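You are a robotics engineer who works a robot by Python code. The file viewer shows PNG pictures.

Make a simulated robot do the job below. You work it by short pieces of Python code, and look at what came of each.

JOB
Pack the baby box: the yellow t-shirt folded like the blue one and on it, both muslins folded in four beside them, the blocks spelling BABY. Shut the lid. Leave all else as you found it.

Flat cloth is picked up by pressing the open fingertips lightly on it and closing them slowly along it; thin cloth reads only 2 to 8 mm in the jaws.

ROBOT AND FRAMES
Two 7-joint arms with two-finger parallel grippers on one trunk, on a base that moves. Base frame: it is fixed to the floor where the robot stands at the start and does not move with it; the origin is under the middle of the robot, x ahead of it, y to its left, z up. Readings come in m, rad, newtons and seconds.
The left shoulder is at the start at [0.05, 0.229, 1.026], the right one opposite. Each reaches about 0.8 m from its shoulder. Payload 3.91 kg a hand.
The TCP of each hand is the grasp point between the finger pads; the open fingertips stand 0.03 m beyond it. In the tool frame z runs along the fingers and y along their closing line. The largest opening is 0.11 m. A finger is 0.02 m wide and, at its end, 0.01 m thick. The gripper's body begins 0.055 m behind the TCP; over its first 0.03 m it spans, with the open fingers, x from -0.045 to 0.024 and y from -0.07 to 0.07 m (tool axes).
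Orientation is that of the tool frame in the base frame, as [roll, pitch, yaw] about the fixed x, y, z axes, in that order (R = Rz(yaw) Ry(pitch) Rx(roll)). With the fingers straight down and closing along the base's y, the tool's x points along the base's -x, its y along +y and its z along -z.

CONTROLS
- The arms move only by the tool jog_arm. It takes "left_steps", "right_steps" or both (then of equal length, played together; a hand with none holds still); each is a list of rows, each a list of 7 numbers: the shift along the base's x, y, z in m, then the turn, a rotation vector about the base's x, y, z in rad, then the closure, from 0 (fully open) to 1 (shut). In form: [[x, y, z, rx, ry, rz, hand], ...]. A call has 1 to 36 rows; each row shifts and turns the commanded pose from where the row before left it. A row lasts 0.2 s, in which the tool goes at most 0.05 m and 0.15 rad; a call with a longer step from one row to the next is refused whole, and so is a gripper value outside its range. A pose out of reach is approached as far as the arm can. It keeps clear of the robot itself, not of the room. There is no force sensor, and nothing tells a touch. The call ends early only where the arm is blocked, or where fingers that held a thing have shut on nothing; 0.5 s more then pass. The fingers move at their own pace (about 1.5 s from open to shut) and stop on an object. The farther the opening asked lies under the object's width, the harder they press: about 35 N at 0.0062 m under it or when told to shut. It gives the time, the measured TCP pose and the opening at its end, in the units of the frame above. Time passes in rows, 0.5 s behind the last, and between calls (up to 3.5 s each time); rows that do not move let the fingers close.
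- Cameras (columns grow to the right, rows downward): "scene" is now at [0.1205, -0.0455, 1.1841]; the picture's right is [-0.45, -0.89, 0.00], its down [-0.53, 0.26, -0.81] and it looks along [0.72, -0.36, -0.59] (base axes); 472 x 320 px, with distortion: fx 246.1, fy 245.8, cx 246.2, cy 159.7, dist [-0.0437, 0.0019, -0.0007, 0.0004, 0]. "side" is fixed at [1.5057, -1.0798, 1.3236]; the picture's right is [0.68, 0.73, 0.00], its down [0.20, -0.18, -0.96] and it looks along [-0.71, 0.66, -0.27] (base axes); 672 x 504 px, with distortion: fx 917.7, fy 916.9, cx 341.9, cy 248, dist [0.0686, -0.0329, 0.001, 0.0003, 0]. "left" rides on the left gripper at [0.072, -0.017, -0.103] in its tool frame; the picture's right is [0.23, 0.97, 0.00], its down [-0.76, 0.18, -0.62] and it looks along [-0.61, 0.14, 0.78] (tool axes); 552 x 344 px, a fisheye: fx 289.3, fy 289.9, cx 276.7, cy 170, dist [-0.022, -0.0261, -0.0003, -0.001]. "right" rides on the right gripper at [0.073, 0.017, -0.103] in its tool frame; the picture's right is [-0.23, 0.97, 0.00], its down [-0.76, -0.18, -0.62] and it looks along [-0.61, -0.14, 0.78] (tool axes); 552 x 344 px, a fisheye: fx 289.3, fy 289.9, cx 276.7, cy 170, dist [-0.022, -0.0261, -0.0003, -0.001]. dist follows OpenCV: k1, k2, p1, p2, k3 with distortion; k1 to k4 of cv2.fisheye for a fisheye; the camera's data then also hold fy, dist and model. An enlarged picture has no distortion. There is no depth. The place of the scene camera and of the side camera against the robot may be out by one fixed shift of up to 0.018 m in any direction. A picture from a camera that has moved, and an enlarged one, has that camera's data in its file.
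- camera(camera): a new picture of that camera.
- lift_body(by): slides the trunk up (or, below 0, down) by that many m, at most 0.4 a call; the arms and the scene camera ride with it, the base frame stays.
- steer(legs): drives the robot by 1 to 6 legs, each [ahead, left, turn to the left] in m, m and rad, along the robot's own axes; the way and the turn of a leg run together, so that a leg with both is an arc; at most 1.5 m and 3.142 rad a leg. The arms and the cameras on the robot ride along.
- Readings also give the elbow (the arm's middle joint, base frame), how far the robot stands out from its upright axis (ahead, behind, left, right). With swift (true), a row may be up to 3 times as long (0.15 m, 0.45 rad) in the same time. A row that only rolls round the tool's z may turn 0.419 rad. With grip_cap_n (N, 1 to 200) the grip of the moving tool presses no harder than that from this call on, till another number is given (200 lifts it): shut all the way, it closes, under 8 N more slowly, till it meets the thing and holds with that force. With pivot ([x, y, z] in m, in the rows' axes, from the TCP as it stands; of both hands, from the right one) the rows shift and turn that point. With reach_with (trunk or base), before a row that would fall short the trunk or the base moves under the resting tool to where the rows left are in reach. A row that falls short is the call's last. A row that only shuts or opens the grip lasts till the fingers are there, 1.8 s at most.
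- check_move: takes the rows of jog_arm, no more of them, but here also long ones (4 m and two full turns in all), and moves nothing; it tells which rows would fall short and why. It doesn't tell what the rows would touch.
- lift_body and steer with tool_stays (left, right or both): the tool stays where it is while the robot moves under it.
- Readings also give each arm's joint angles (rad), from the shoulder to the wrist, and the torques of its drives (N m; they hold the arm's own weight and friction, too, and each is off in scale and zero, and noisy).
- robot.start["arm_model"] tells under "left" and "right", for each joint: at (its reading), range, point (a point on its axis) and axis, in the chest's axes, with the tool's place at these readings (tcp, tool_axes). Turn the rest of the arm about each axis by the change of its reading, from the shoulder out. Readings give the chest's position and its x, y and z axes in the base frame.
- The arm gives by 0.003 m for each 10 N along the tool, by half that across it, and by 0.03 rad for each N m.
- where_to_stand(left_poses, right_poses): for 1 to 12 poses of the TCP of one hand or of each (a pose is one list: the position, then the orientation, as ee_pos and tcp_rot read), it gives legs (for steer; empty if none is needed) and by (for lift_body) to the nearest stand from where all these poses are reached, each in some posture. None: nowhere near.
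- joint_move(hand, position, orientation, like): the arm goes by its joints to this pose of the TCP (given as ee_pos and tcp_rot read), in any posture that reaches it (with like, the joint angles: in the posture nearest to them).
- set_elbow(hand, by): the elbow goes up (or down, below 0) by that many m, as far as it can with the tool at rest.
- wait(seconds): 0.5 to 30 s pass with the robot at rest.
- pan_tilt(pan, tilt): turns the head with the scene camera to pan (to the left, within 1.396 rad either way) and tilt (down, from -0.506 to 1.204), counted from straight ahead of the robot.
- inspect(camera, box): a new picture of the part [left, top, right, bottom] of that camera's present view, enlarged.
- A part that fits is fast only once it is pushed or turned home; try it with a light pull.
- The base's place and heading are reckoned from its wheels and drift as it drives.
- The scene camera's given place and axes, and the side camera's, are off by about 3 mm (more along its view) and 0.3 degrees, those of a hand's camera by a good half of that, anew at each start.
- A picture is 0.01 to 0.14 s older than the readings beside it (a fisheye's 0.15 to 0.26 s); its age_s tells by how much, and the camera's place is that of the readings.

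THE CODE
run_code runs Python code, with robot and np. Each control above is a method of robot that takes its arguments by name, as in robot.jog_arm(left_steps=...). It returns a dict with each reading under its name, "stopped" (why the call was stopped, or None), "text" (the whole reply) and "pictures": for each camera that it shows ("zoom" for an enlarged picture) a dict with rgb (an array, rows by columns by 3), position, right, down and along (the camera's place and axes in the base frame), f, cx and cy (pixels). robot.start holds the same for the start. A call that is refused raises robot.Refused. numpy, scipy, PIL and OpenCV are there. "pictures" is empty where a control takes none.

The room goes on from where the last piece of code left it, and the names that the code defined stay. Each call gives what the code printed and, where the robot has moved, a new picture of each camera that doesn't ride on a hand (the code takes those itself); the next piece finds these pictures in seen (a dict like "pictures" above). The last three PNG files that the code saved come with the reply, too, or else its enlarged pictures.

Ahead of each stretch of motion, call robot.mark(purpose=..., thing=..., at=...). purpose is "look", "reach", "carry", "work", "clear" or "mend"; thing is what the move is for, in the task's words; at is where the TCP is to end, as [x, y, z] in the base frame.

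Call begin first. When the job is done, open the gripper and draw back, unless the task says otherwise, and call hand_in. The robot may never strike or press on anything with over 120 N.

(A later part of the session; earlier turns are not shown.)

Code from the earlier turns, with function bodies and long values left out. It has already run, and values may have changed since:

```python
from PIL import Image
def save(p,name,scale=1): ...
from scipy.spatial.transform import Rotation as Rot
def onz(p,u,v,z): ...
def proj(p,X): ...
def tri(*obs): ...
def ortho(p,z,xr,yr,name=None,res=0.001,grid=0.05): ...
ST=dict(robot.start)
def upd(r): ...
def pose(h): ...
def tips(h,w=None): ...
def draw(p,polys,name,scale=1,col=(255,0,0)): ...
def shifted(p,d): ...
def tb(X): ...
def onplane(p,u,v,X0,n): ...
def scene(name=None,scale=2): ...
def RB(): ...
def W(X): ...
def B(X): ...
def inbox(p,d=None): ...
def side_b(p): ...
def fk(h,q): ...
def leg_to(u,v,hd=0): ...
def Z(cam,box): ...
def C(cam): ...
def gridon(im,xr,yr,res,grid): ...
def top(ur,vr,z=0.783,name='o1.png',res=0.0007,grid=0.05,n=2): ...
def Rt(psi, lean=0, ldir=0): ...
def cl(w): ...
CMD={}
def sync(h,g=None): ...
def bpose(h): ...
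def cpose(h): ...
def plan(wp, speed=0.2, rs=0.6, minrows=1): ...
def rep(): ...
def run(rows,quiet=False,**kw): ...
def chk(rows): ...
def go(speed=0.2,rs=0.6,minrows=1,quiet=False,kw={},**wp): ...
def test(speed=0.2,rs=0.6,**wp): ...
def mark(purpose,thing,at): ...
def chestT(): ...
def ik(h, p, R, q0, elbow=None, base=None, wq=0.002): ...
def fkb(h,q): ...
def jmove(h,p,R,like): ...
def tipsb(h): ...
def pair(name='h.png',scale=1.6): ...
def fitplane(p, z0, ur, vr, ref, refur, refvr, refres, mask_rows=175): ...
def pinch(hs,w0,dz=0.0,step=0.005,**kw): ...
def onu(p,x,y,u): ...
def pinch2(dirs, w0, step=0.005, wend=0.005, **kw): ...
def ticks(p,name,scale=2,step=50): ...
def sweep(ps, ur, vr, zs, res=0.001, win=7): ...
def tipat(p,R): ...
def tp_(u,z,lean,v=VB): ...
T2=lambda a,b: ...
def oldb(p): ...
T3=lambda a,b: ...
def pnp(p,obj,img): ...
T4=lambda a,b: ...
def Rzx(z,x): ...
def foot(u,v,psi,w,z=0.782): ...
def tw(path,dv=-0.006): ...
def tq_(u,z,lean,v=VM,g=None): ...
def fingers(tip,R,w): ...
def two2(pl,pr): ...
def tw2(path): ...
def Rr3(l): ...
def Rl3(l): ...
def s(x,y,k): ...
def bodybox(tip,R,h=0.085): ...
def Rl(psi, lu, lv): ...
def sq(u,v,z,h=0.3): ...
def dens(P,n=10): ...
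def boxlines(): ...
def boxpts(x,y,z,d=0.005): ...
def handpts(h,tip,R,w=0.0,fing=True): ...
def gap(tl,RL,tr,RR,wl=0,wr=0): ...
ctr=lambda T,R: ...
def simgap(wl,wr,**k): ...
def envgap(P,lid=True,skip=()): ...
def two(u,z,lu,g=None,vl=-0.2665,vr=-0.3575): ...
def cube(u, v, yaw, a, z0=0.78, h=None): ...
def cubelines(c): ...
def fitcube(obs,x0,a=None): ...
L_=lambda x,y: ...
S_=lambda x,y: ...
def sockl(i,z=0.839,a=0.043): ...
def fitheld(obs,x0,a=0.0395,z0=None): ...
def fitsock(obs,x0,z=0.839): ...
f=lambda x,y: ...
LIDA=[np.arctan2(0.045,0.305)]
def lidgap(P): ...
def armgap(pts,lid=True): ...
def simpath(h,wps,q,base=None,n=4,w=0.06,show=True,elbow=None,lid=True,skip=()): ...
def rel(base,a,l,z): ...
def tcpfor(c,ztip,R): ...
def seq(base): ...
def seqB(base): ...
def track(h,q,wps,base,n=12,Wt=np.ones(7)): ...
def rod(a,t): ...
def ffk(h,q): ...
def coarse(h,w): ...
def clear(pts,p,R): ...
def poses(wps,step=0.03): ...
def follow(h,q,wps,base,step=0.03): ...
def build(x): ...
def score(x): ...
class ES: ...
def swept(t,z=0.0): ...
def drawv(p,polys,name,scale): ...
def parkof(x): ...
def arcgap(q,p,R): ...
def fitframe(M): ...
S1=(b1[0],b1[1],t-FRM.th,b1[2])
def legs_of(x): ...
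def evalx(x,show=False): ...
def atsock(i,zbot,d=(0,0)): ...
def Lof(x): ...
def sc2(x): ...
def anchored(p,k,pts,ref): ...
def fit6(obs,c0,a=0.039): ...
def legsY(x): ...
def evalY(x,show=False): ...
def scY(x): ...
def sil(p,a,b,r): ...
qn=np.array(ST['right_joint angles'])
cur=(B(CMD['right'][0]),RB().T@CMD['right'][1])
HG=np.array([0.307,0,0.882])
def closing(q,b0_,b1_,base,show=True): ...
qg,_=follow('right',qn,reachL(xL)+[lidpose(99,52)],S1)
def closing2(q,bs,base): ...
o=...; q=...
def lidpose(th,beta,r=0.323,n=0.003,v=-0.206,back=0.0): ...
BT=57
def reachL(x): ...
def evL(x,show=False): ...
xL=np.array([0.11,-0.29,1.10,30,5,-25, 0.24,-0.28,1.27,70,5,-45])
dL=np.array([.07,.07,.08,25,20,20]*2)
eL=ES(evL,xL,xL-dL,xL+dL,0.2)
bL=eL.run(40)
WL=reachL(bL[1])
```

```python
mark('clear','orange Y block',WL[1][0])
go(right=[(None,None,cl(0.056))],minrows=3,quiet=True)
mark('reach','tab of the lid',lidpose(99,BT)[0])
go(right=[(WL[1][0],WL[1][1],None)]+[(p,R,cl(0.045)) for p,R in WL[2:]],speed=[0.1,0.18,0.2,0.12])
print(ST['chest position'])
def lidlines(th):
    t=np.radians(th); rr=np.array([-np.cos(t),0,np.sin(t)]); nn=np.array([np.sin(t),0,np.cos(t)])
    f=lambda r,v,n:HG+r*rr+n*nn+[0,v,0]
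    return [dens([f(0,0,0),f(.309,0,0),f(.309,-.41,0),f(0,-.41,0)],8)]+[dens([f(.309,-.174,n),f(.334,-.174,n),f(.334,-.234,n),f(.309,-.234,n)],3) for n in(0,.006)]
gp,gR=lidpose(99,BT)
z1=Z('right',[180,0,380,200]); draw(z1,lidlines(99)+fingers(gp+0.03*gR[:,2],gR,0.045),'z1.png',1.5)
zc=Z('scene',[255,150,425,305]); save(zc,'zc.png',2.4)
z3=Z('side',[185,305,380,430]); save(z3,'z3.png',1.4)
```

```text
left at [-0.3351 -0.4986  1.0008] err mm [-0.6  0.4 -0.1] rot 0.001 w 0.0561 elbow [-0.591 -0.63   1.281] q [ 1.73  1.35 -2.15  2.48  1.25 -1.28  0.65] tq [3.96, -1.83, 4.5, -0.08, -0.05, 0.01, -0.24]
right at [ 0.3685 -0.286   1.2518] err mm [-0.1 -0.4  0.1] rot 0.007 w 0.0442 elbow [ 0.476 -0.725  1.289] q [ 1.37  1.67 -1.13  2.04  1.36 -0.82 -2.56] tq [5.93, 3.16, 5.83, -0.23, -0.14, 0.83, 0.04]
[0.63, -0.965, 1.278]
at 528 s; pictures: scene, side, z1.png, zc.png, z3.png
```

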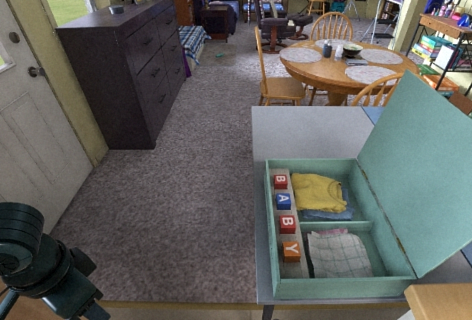

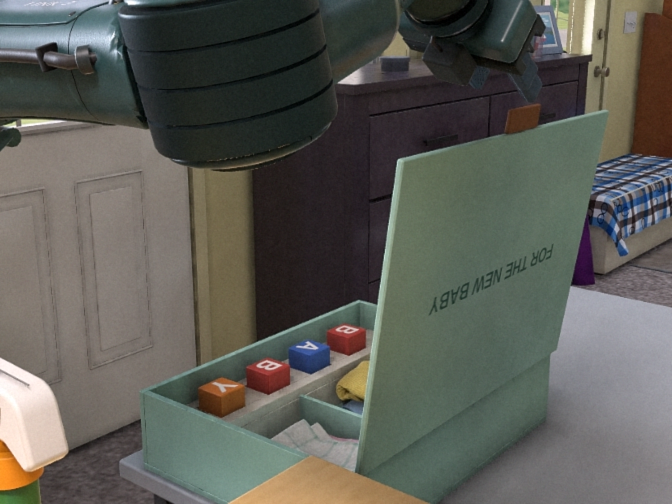

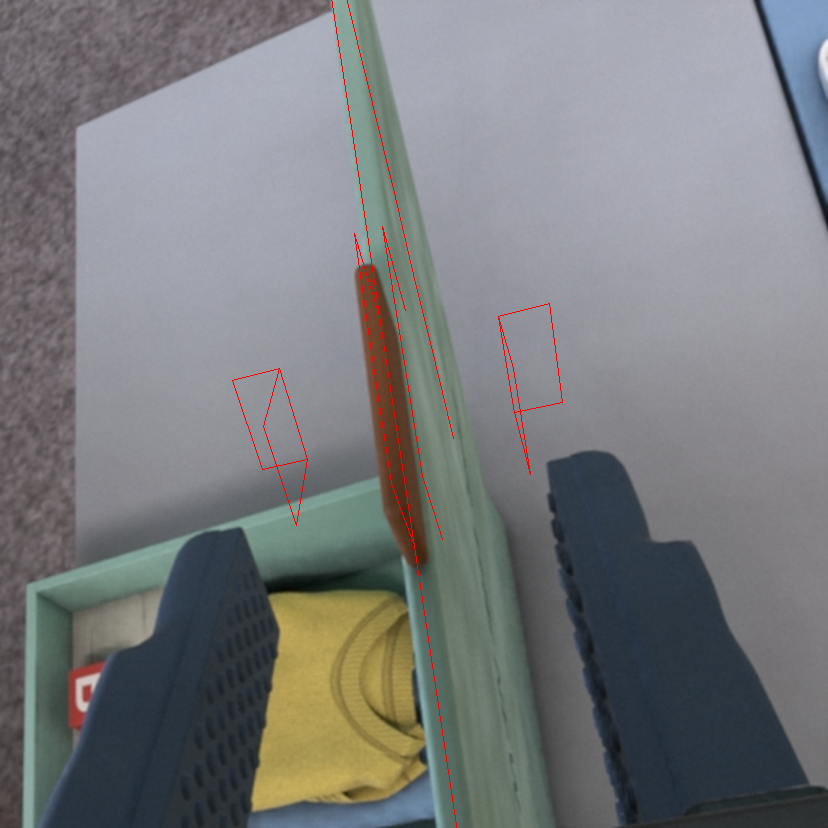

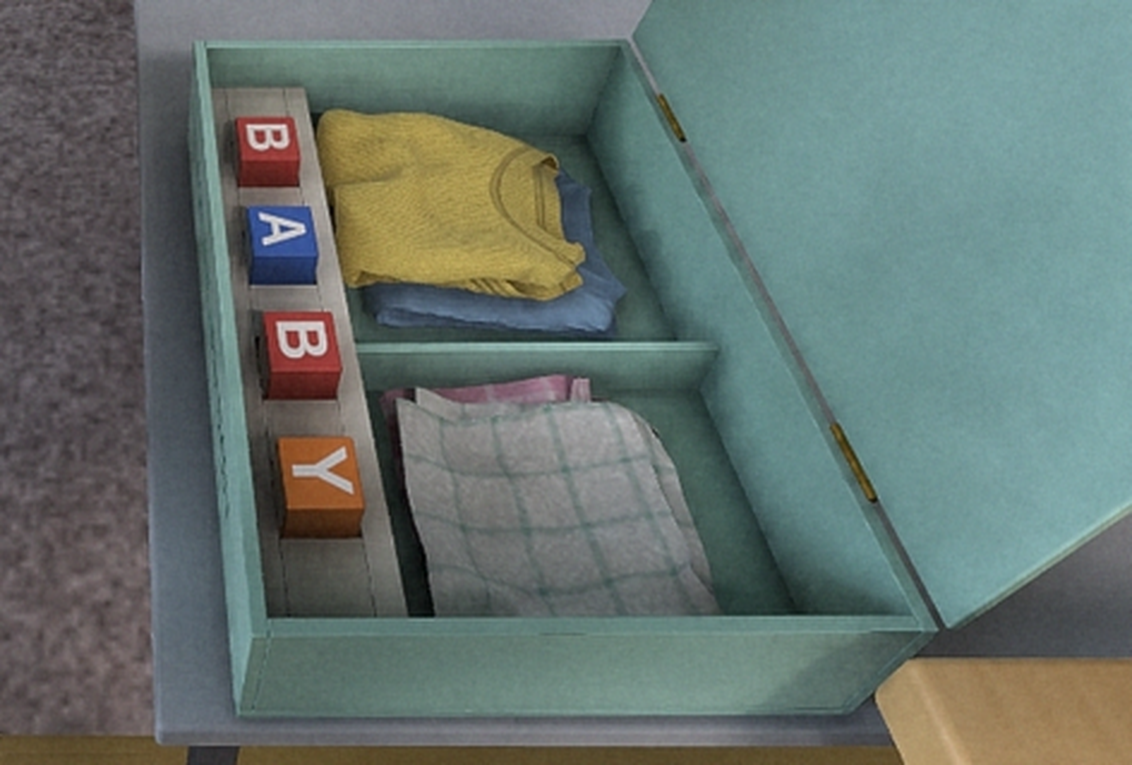

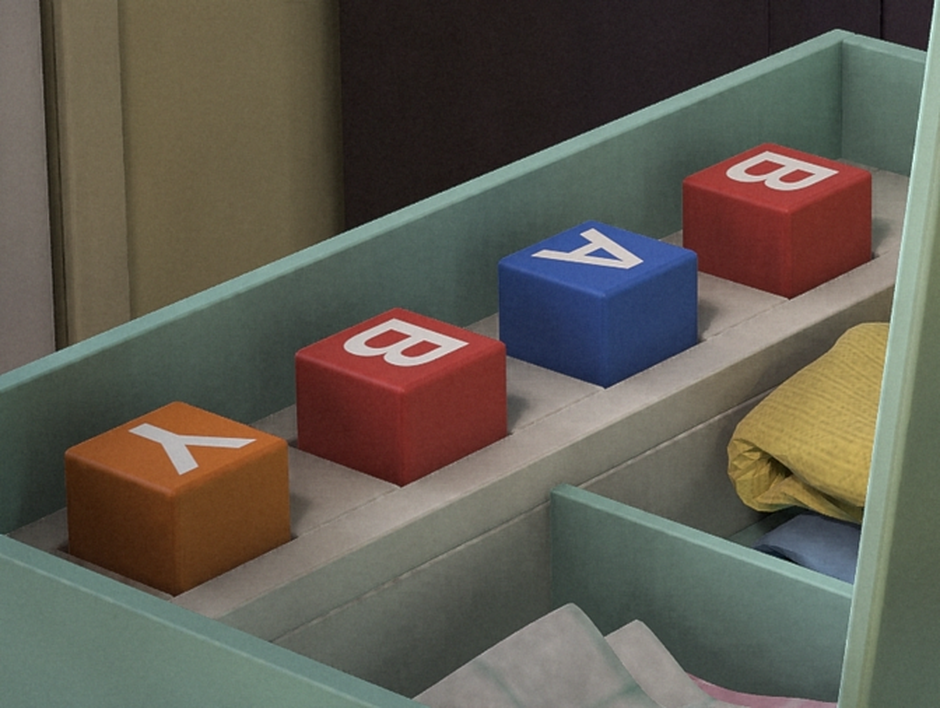

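```python
zs=Z('side',[455,50,565,145]); tipn=B(CMD['right'][0])+0.03*gR[:,2]
draw(zs,lidlines(99)+fingers(tipn,gR,0.045),'zs.png',1.5)
# tab corners in the hand camera; solve for the shift of the lid in this posture
t=np.radians(99); rr=np.array([-np.cos(t),0,np.sin(t)]); nn=np.array([np.sin(t),0,np.cos(t)])
f=lambda r,v,n:HG+r*rr+n*nn+[0,v,0]
ref={0:f(.334,-.174,.003),1:f(.334,-.234,.003),2:f(.309,-.234,.003)}
a1=anchored(z1,1.5,{0:(365,265),1:(401,512),2:(416,565)},ref)
```

```text
cam shift [0.0045 0.0008 0.0075] 0.79
at 528 s; pictures: zs.png
```

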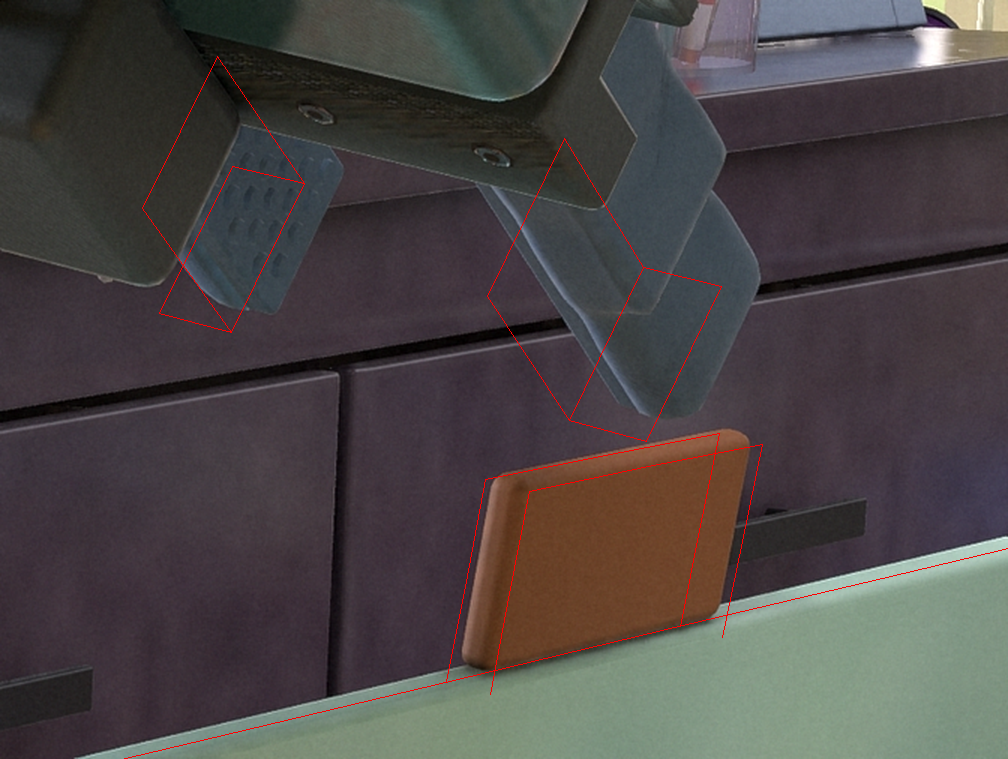

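```python
def offs(th): return np.array([0.005,0.001,0.005])*th/99+np.array([0.006,0.004,-0.005])*(1-th/99)
def lp(th,back=0.0,r=0.323,n=0.003):
    p,R=lidpose(th,BT,r=r,n=n,back=back); return p-offs(th),R
ths=np.linspace(99,8,14)
q,o=follow('right',np.array(ST['right_joint angles']),[lidpose(99,BT,back=0.065),lp(99)],S1); q,o=closing2(q,(BT,BT,BT),S1); print(o[:,[0,2,4,5]].min(0).round(3),q.round(2))
t=test(right=[(*lp(99),None)]+[(*lp(th),None) for th in np.linspace(92,0,14)],speed=0.2,rs=0.6)
go(right=[(*lp(99,0.03),cl(0.034)),(*lp(99),cl(0.026))],speed=0.07,quiet=True)
go(right=[(None,None,cl(0.016))],minrows=2)
z1=Z('right',[200,60,360,220]); save(z1,'z1.png',1.4)
zs=Z('side',[475,65,585,160]); save(zs,'zs.png',1.3)
```

```text
[0.03  0.203 0.047 0.072] [ 0.89 -0.28 -2.17  0.63 -0.04 -1.71 -2.41]
19 rows: every row is in reach
left at [-0.3349 -0.4986  1.0008] err mm [-0.3  0.4 -0.1] rot 0.001 w 0.0561 elbow [-0.591 -0.63   1.281] q [ 1.73  1.35 -2.15  2.48  1.25 -1.28  0.65] tq [4.15, -1.68, 4.76, 0.25, 0.01, 0.0, -0.18]
right at [ 0.3577 -0.2328  1.2111] err mm [-0.3 -0.7 -0.6] rot 0.004 w 0.0156 elbow [ 0.474 -0.673  1.274] q [ 1.3   1.5  -1.17  1.91  1.21 -0.75 -2.49] tq [8.3, 3.63, 6.43, 0.8, -0.32, 0.7, 0.11]
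at 530 s; pictures: scene, side, z1.png, zs.png
```

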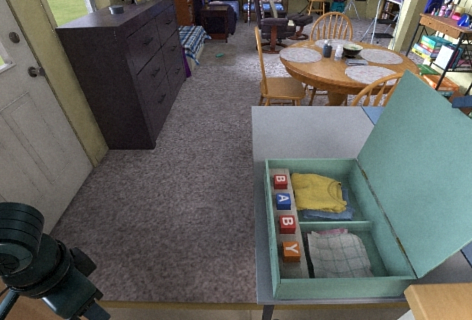

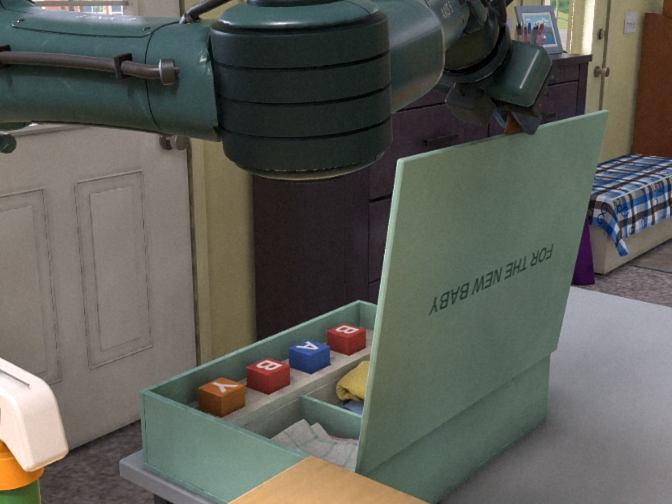

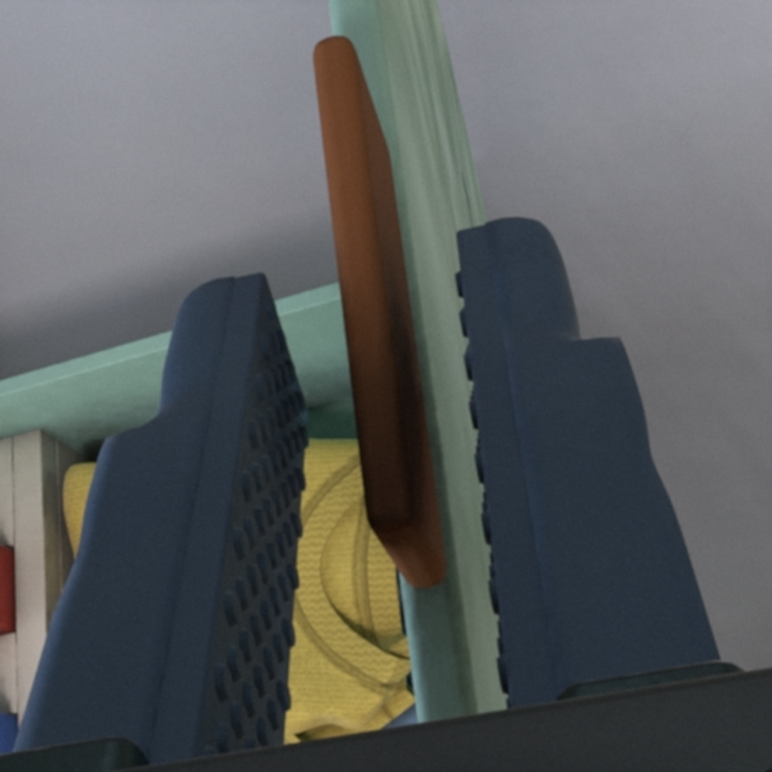

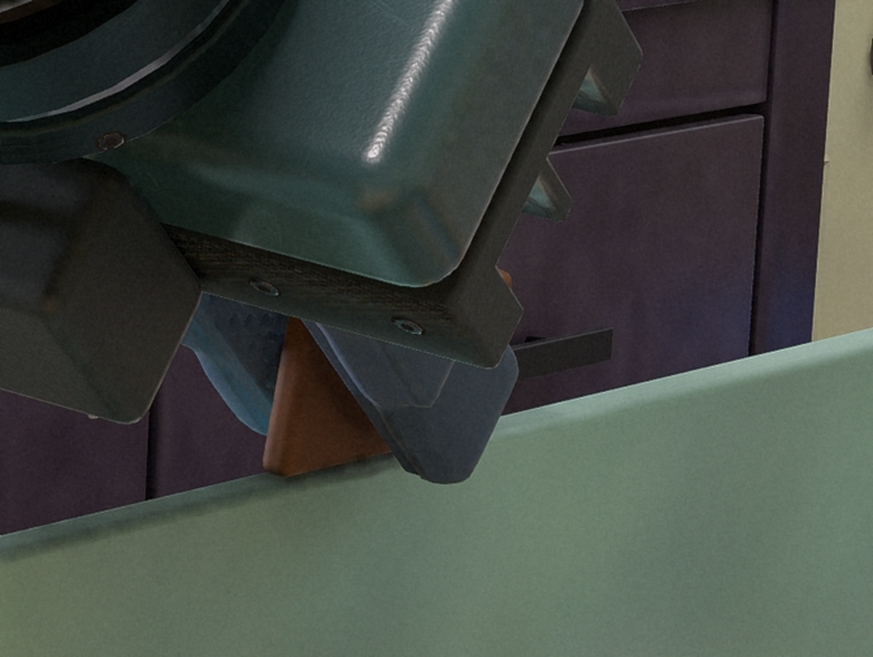

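```python
mark('work','shut the lid',lp(0,r=0.325)[0])
wr=[(*lp(th,r=np.interp(th,[0,95],[0.325,0.327])),None) for th in np.linspace(95,8,14)]
go(right=wr,speed=[0.05,0.1]+[0.15]*10+[0.12,0.08],rs=0.5)
print(ST['chest position'])
z1=Z('right',[170,30,400,230]); save(z1,'z1.png',1.4)
z2=Z('scene',[225,170,325,270]); save(z2,'z2.png',2)
```

```text
left at [-0.3349 -0.4986  1.0008] err mm [-0.3  0.4 -0.1] rot 0.001 w 0.0561 elbow [-0.591 -0.63   1.281] q [ 1.74  1.35 -2.15  2.48  1.25 -1.28  0.65] tq [4.25, -1.04, 4.45, -0.15, -0.14, 0.03, -0.23]
right at [-0.0375 -0.2349  0.9365] err mm [-0.8 -0.  -0.2] rot 0.005 w 0.0158 elbow [ 0.099 -0.453  1.124] q [ 1.07 -0.16 -2.09  1.03  0.04 -1.86 -2.37] tq [14.89, -2.87, 3.23, 1.73, -0.94, -0.85, 0.03]
[0.6302, -0.9648, 1.2777]
at 535 s; pictures: scene, side, z1.png, z2.png
```

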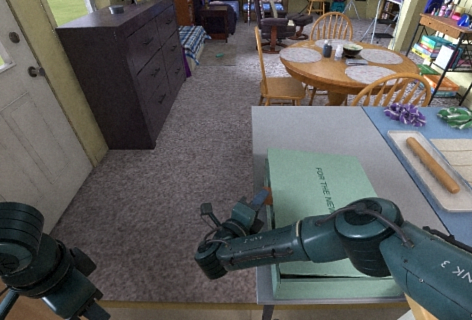

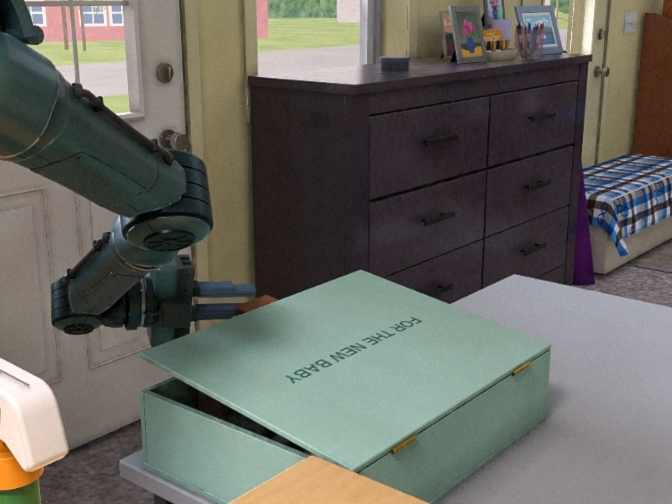

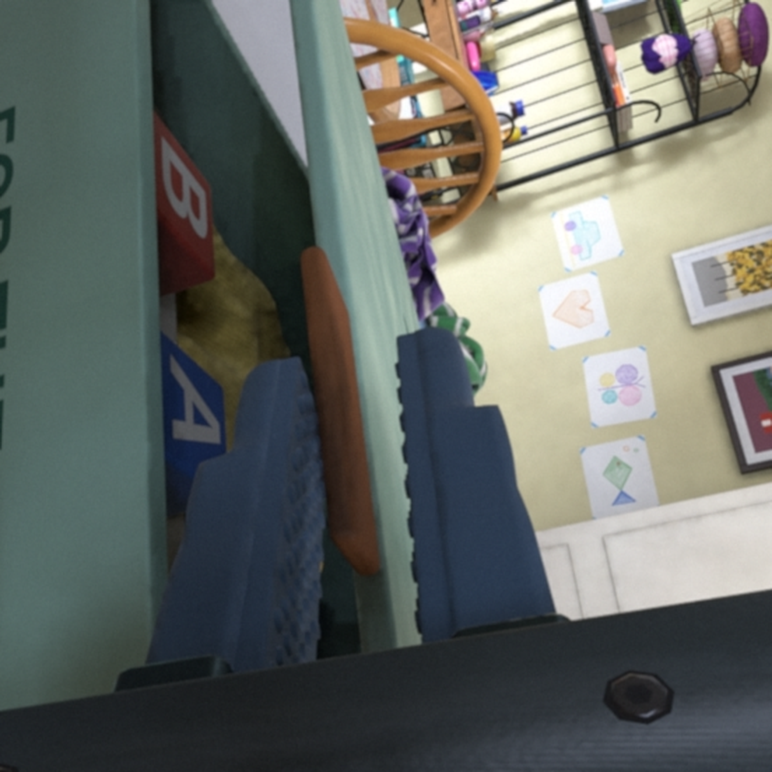

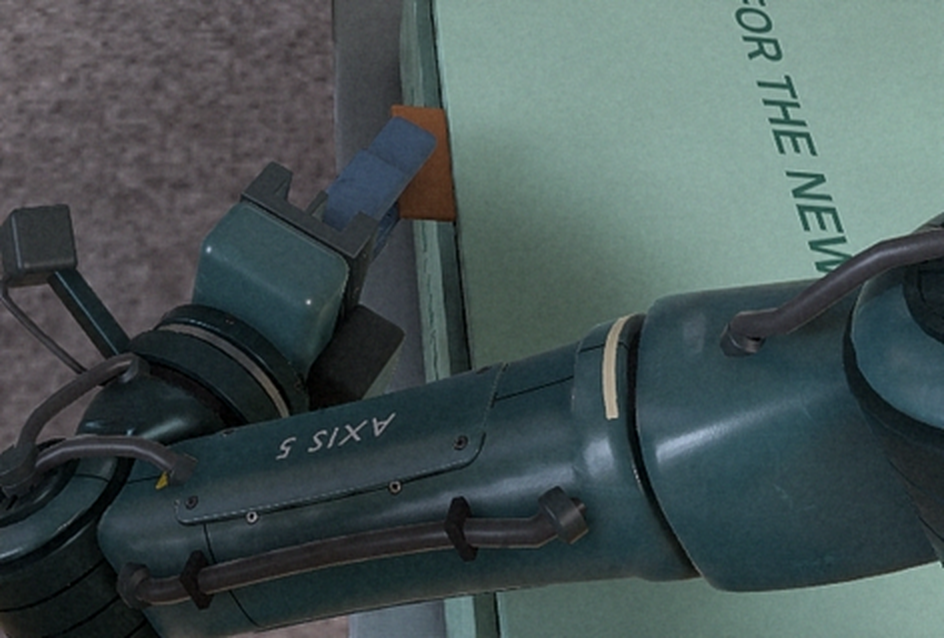

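```python
z3=Z('side',[125,335,225,410]); save(z3,'z3.png',1.5)
```

```text
at 535 s; pictures: z3.png
```

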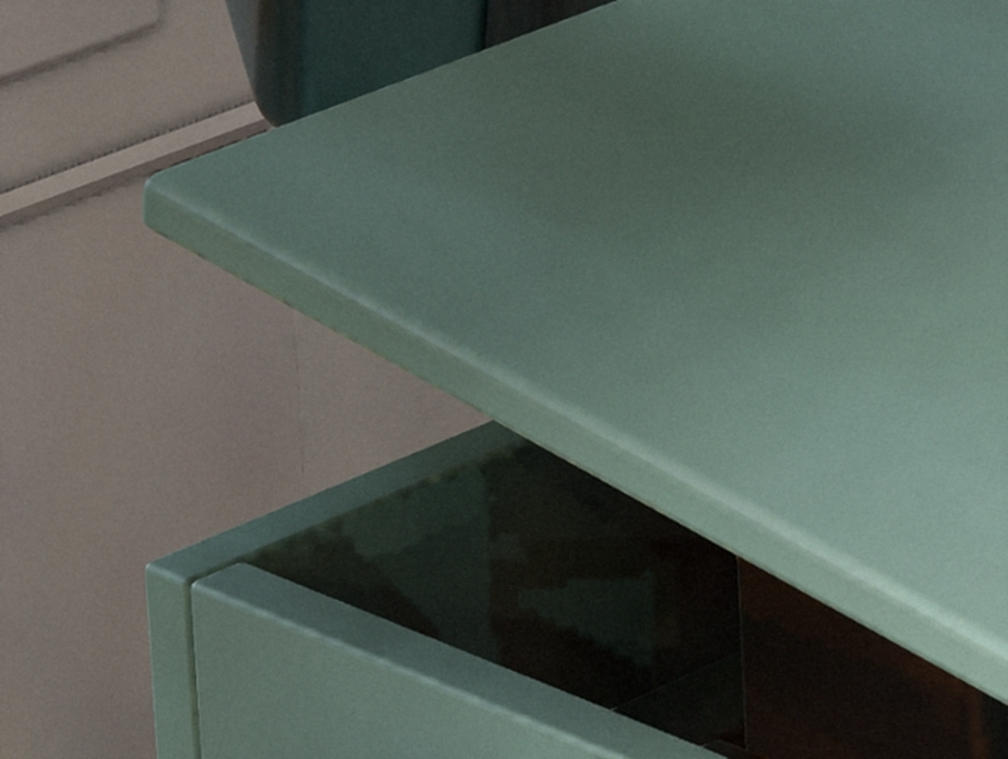

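```python
g0=onplane(z3,*s(145,567,1.5),np.array([0,-0.41,0]),np.array([0,1.,0])); g1=onplane(z3,*s(145,224,1.5),np.array([0,-0.41,0]),np.array([0,1.,0]))
dth=np.degrees(np.arcsin((g1[2]-g0[2])/0.307)); print(g0,g1,dth)
thf=8-dth-np.degrees(0.005/0.325); print(thf)
wr=[(*lp(th,r=0.326),None) for th in (4,1.5,thf)]
t=test(right=wr,speed=0.04)
if 'every row' in t:
    go(right=wr,speed=[0.05,0.035,0.02])
z1=Z('right',[170,30,400,230]); save(z1,'z1.png',1.4)
z3=Z('side',[125,320,375,500]); save(z3,'z3.png',1.5)
```

```text
[ 0.00243896 -0.41        0.88204777] [ 0.00631653 -0.41        0.92460073] 7.967361347750502
-0.8488348787209988
7 rows: every row is in reach
left at [-0.3348 -0.4986  1.0008] err mm [-0.2  0.4 -0.1] rot 0.001 w 0.0561 elbow [-0.591 -0.63   1.281] q [ 1.73  1.35 -2.15  2.48  1.25 -1.28  0.65] tq [3.92, -1.5, 4.55, 0.22, -0.13, -0.01, -0.24]
right at [-0.0419 -0.2358  0.8841] err mm [-0.5 -0.6 -0.9] rot 0.004 w 0.0156 elbow [ 0.055 -0.504  1.078] q [ 0.84 -0.31 -2.1   0.58 -0.13 -1.7  -2.46] tq [12.77, -5.06, 1.15, 0.42, -0.86, -0.73, 0.07]
at 537 s; pictures: scene, side, z1.png, z3.png
```

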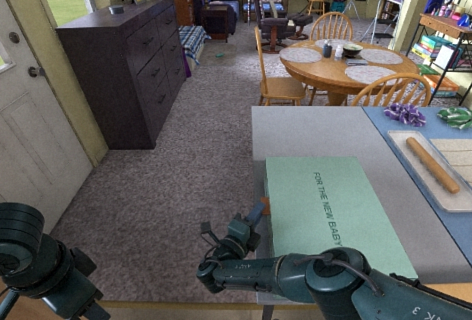

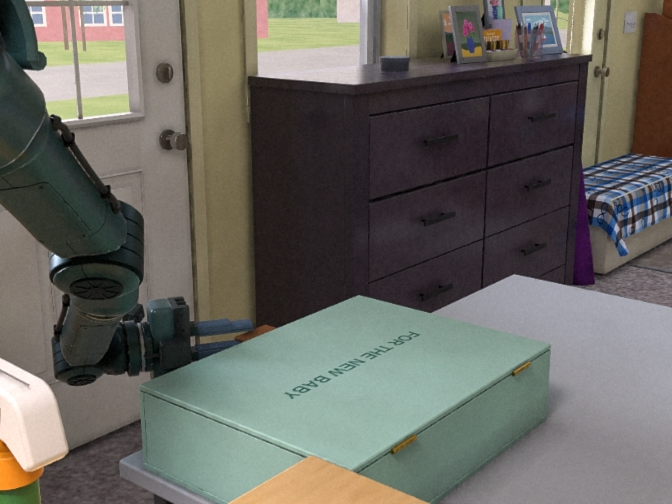

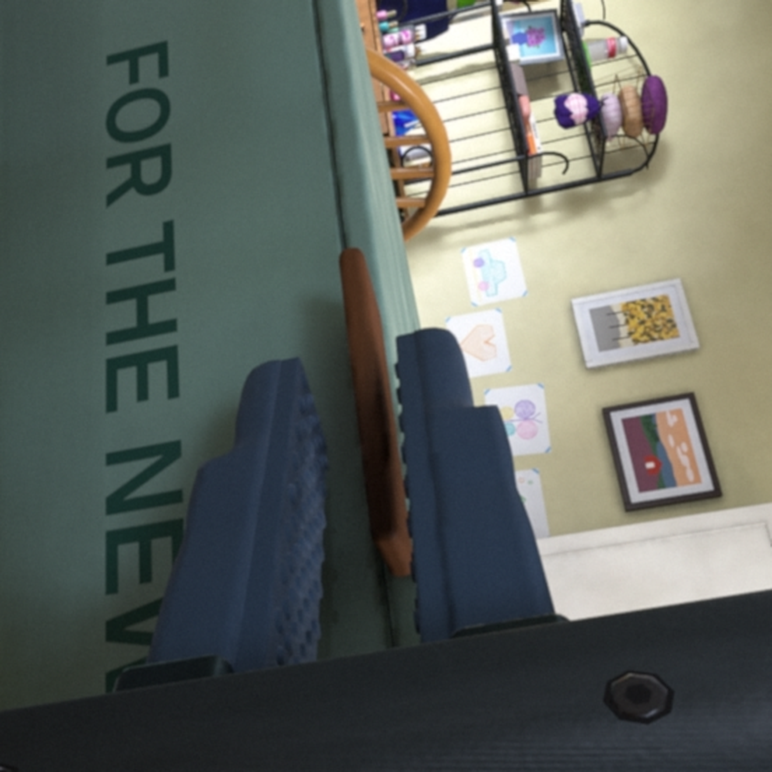

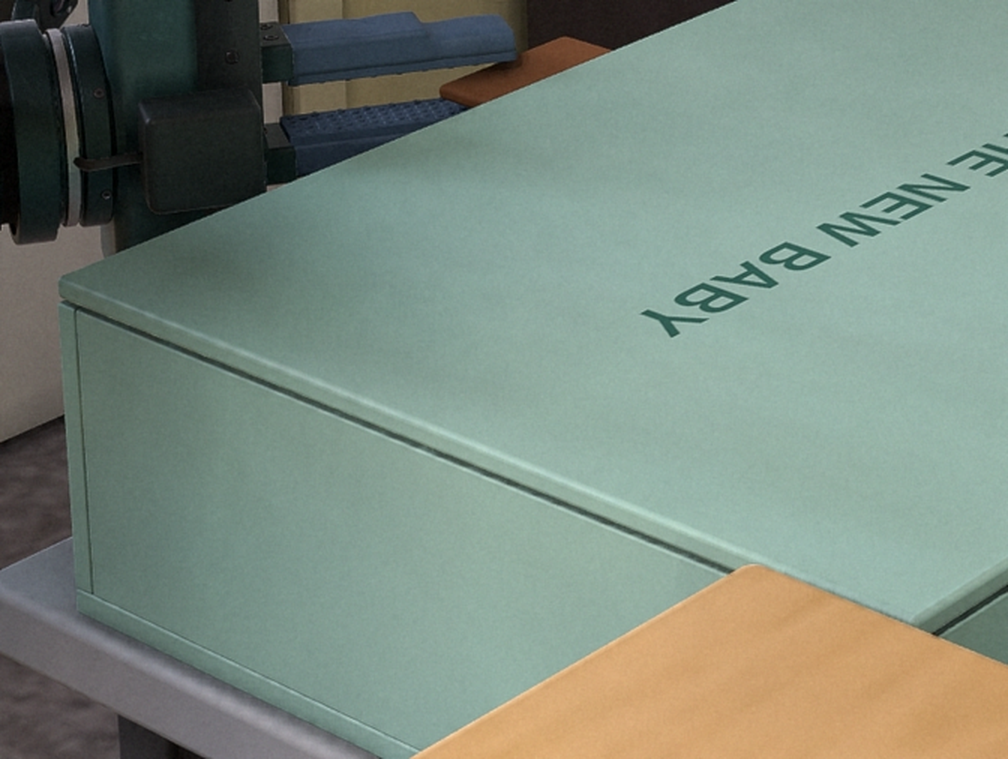

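```python
p0=B(CMD['right'][0]); R0=RB().T@CMD['right'][1]
Re=Rot.from_rotvec([0,np.radians(30),0]).as_matrix()@R0
wr=[(p0+[-0.004,-0.012,0.002],R0,cl(0.035)),(p0+[-0.018,-0.06,0.012],R0,cl(0.06)),(np.array((-0.07,-0.37,1.03)),Re,0.0)]
cur=(p0,R0); q,o=follow('right',np.array(ST['right_joint angles']),[cur]+[w[:2] for w in wr],S1,0.015); print(q.round(2),o[:,2:6].min(0).round(3))
pl,Rl_=B(CMD['left'][0]),RB().T@CMD['left'][1]
print(gap(pl+0.03*Rl_[:,2],Rl_,wr[-1][0]+0.03*Re[:,2],Re,0.056,0.11))
t=test(right=wr,speed=[0.03,0.08,0.15])
mark('clear','lid',wr[-1][0])
if 'every row' in t: go(right=wr,left=[(None,None,None),(None,None,None),(None,None,0.0)],speed=[0.03,0.08,0.15])
z3=Z('side',[110,260,580,504]); save(z3,'z3.png',1.6)
save(C('scene'),'sc.png',2)
```

```text
[ 1.03 -0.06 -1.8   1.74 -0.11 -2.33 -2.32] [ 0.18   0.177  0.056 -0.323]
0.0516
11 rows: every row is in reach
left at [-0.3349 -0.4983  1.0008] err mm [-0.4  0.7 -0.1] rot 0.003 w 0.11 elbow [-0.591 -0.631  1.281] q [ 1.73  1.35 -2.15  2.48  1.25 -1.28  0.65] tq [3.8, -1.19, 4.7, 0.19, -0.15, 0.0, -0.13]
right at [-0.0703 -0.3699  1.0299] err mm [-0.3  0.1 -0.1] rot 0.003 w 0.11 elbow [ 0.126 -0.575  1.004] q [ 0.45 -0.07 -1.32  1.73 -0.97 -2.02 -2.93] tq [7.56, -5.79, 1.18, 5.84, -0.95, 0.1, 0.14]
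at 540 s; pictures: scene, side, z3.png, sc.png
```

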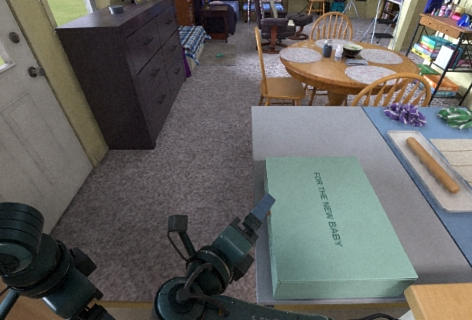

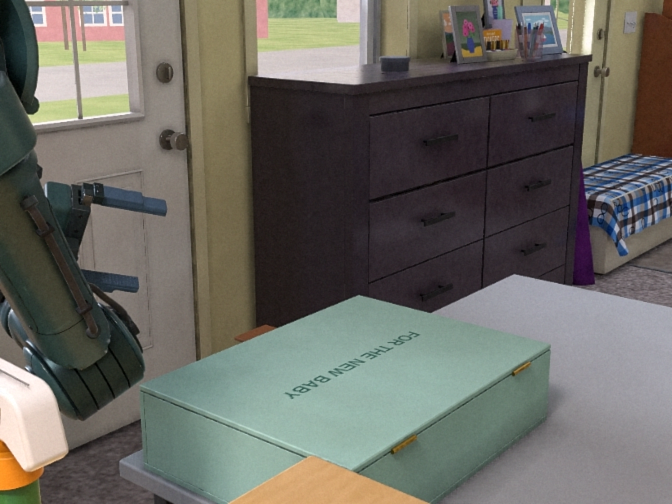

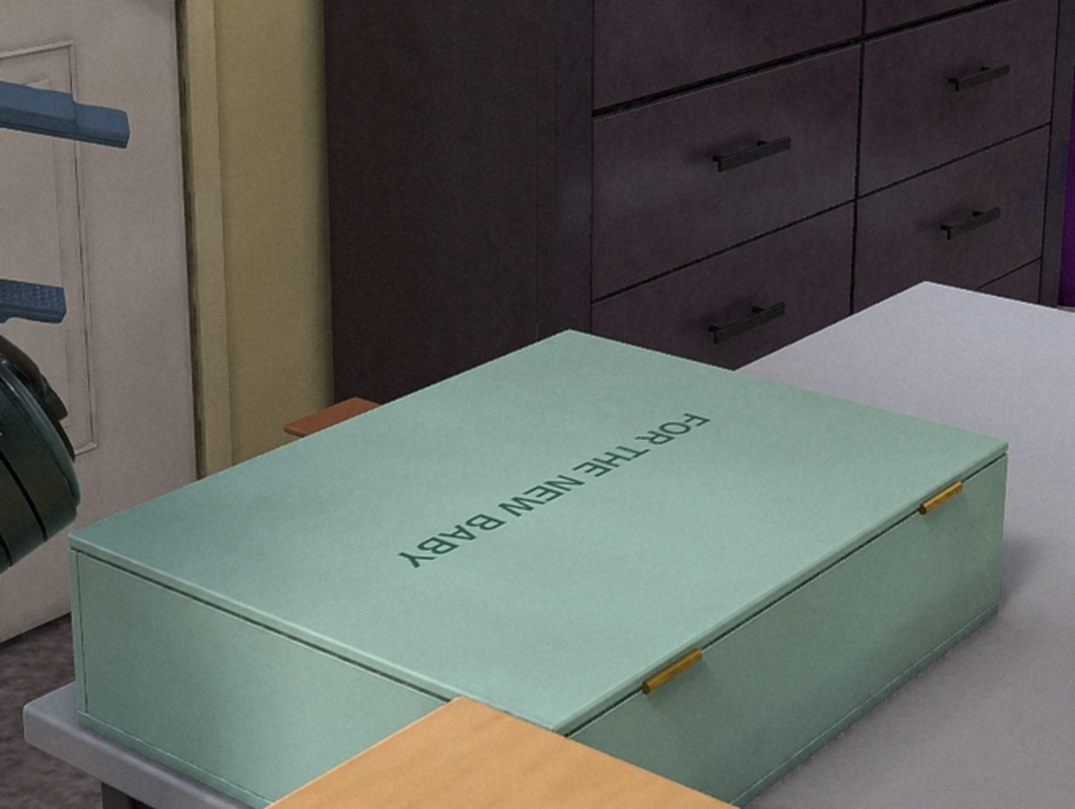

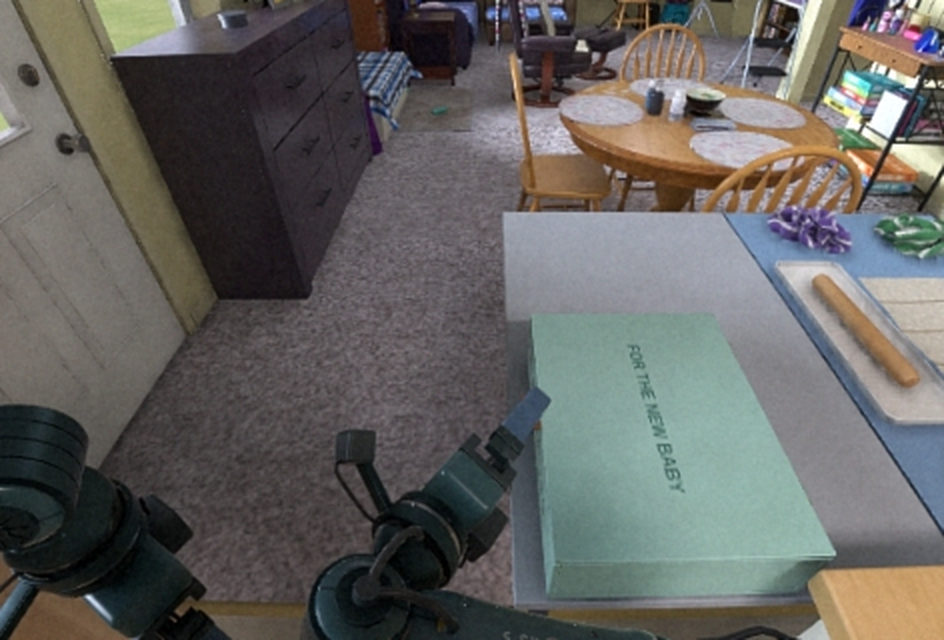

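```python
a=np.asarray(robot.start['pictures']['side']['rgb']).astype(np.uint8); b_=np.asarray(robot.camera(camera='side')['pictures']['side']['rgb']).astype(np.uint8)
Image.fromarray(((a.astype(int)+b_)//2).astype(np.uint8)).resize((1008,756),Image.LANCZOS).save('cmp.png')
```

```text
at 540 s; pictures: cmp.png
```

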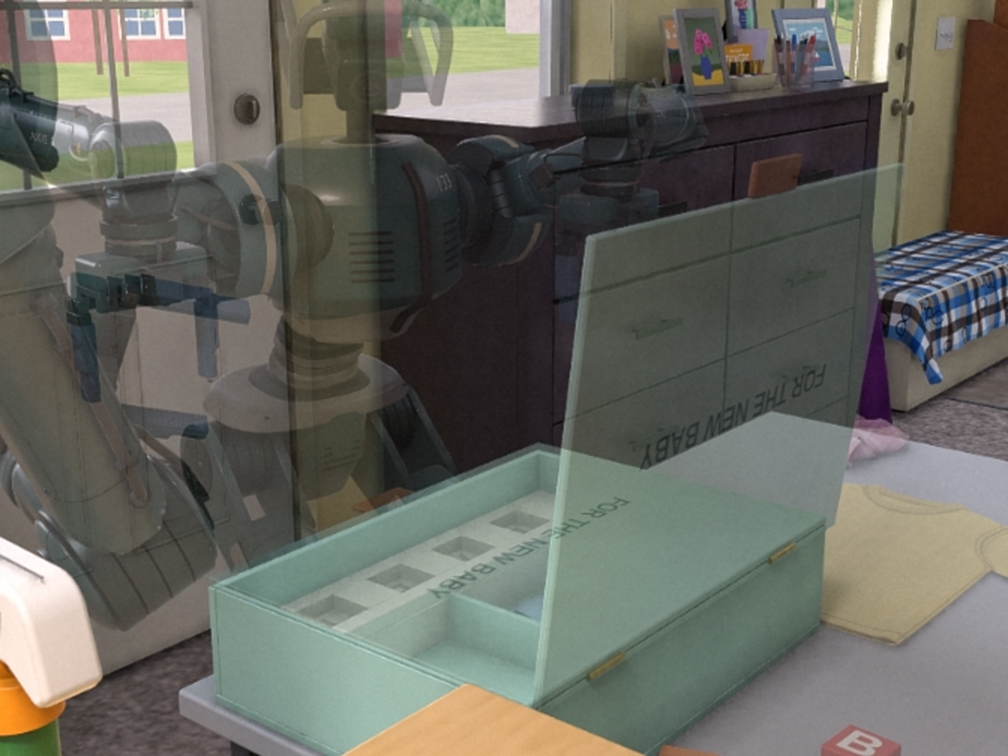

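Request:
hand_in()

```text
Handed in.
```

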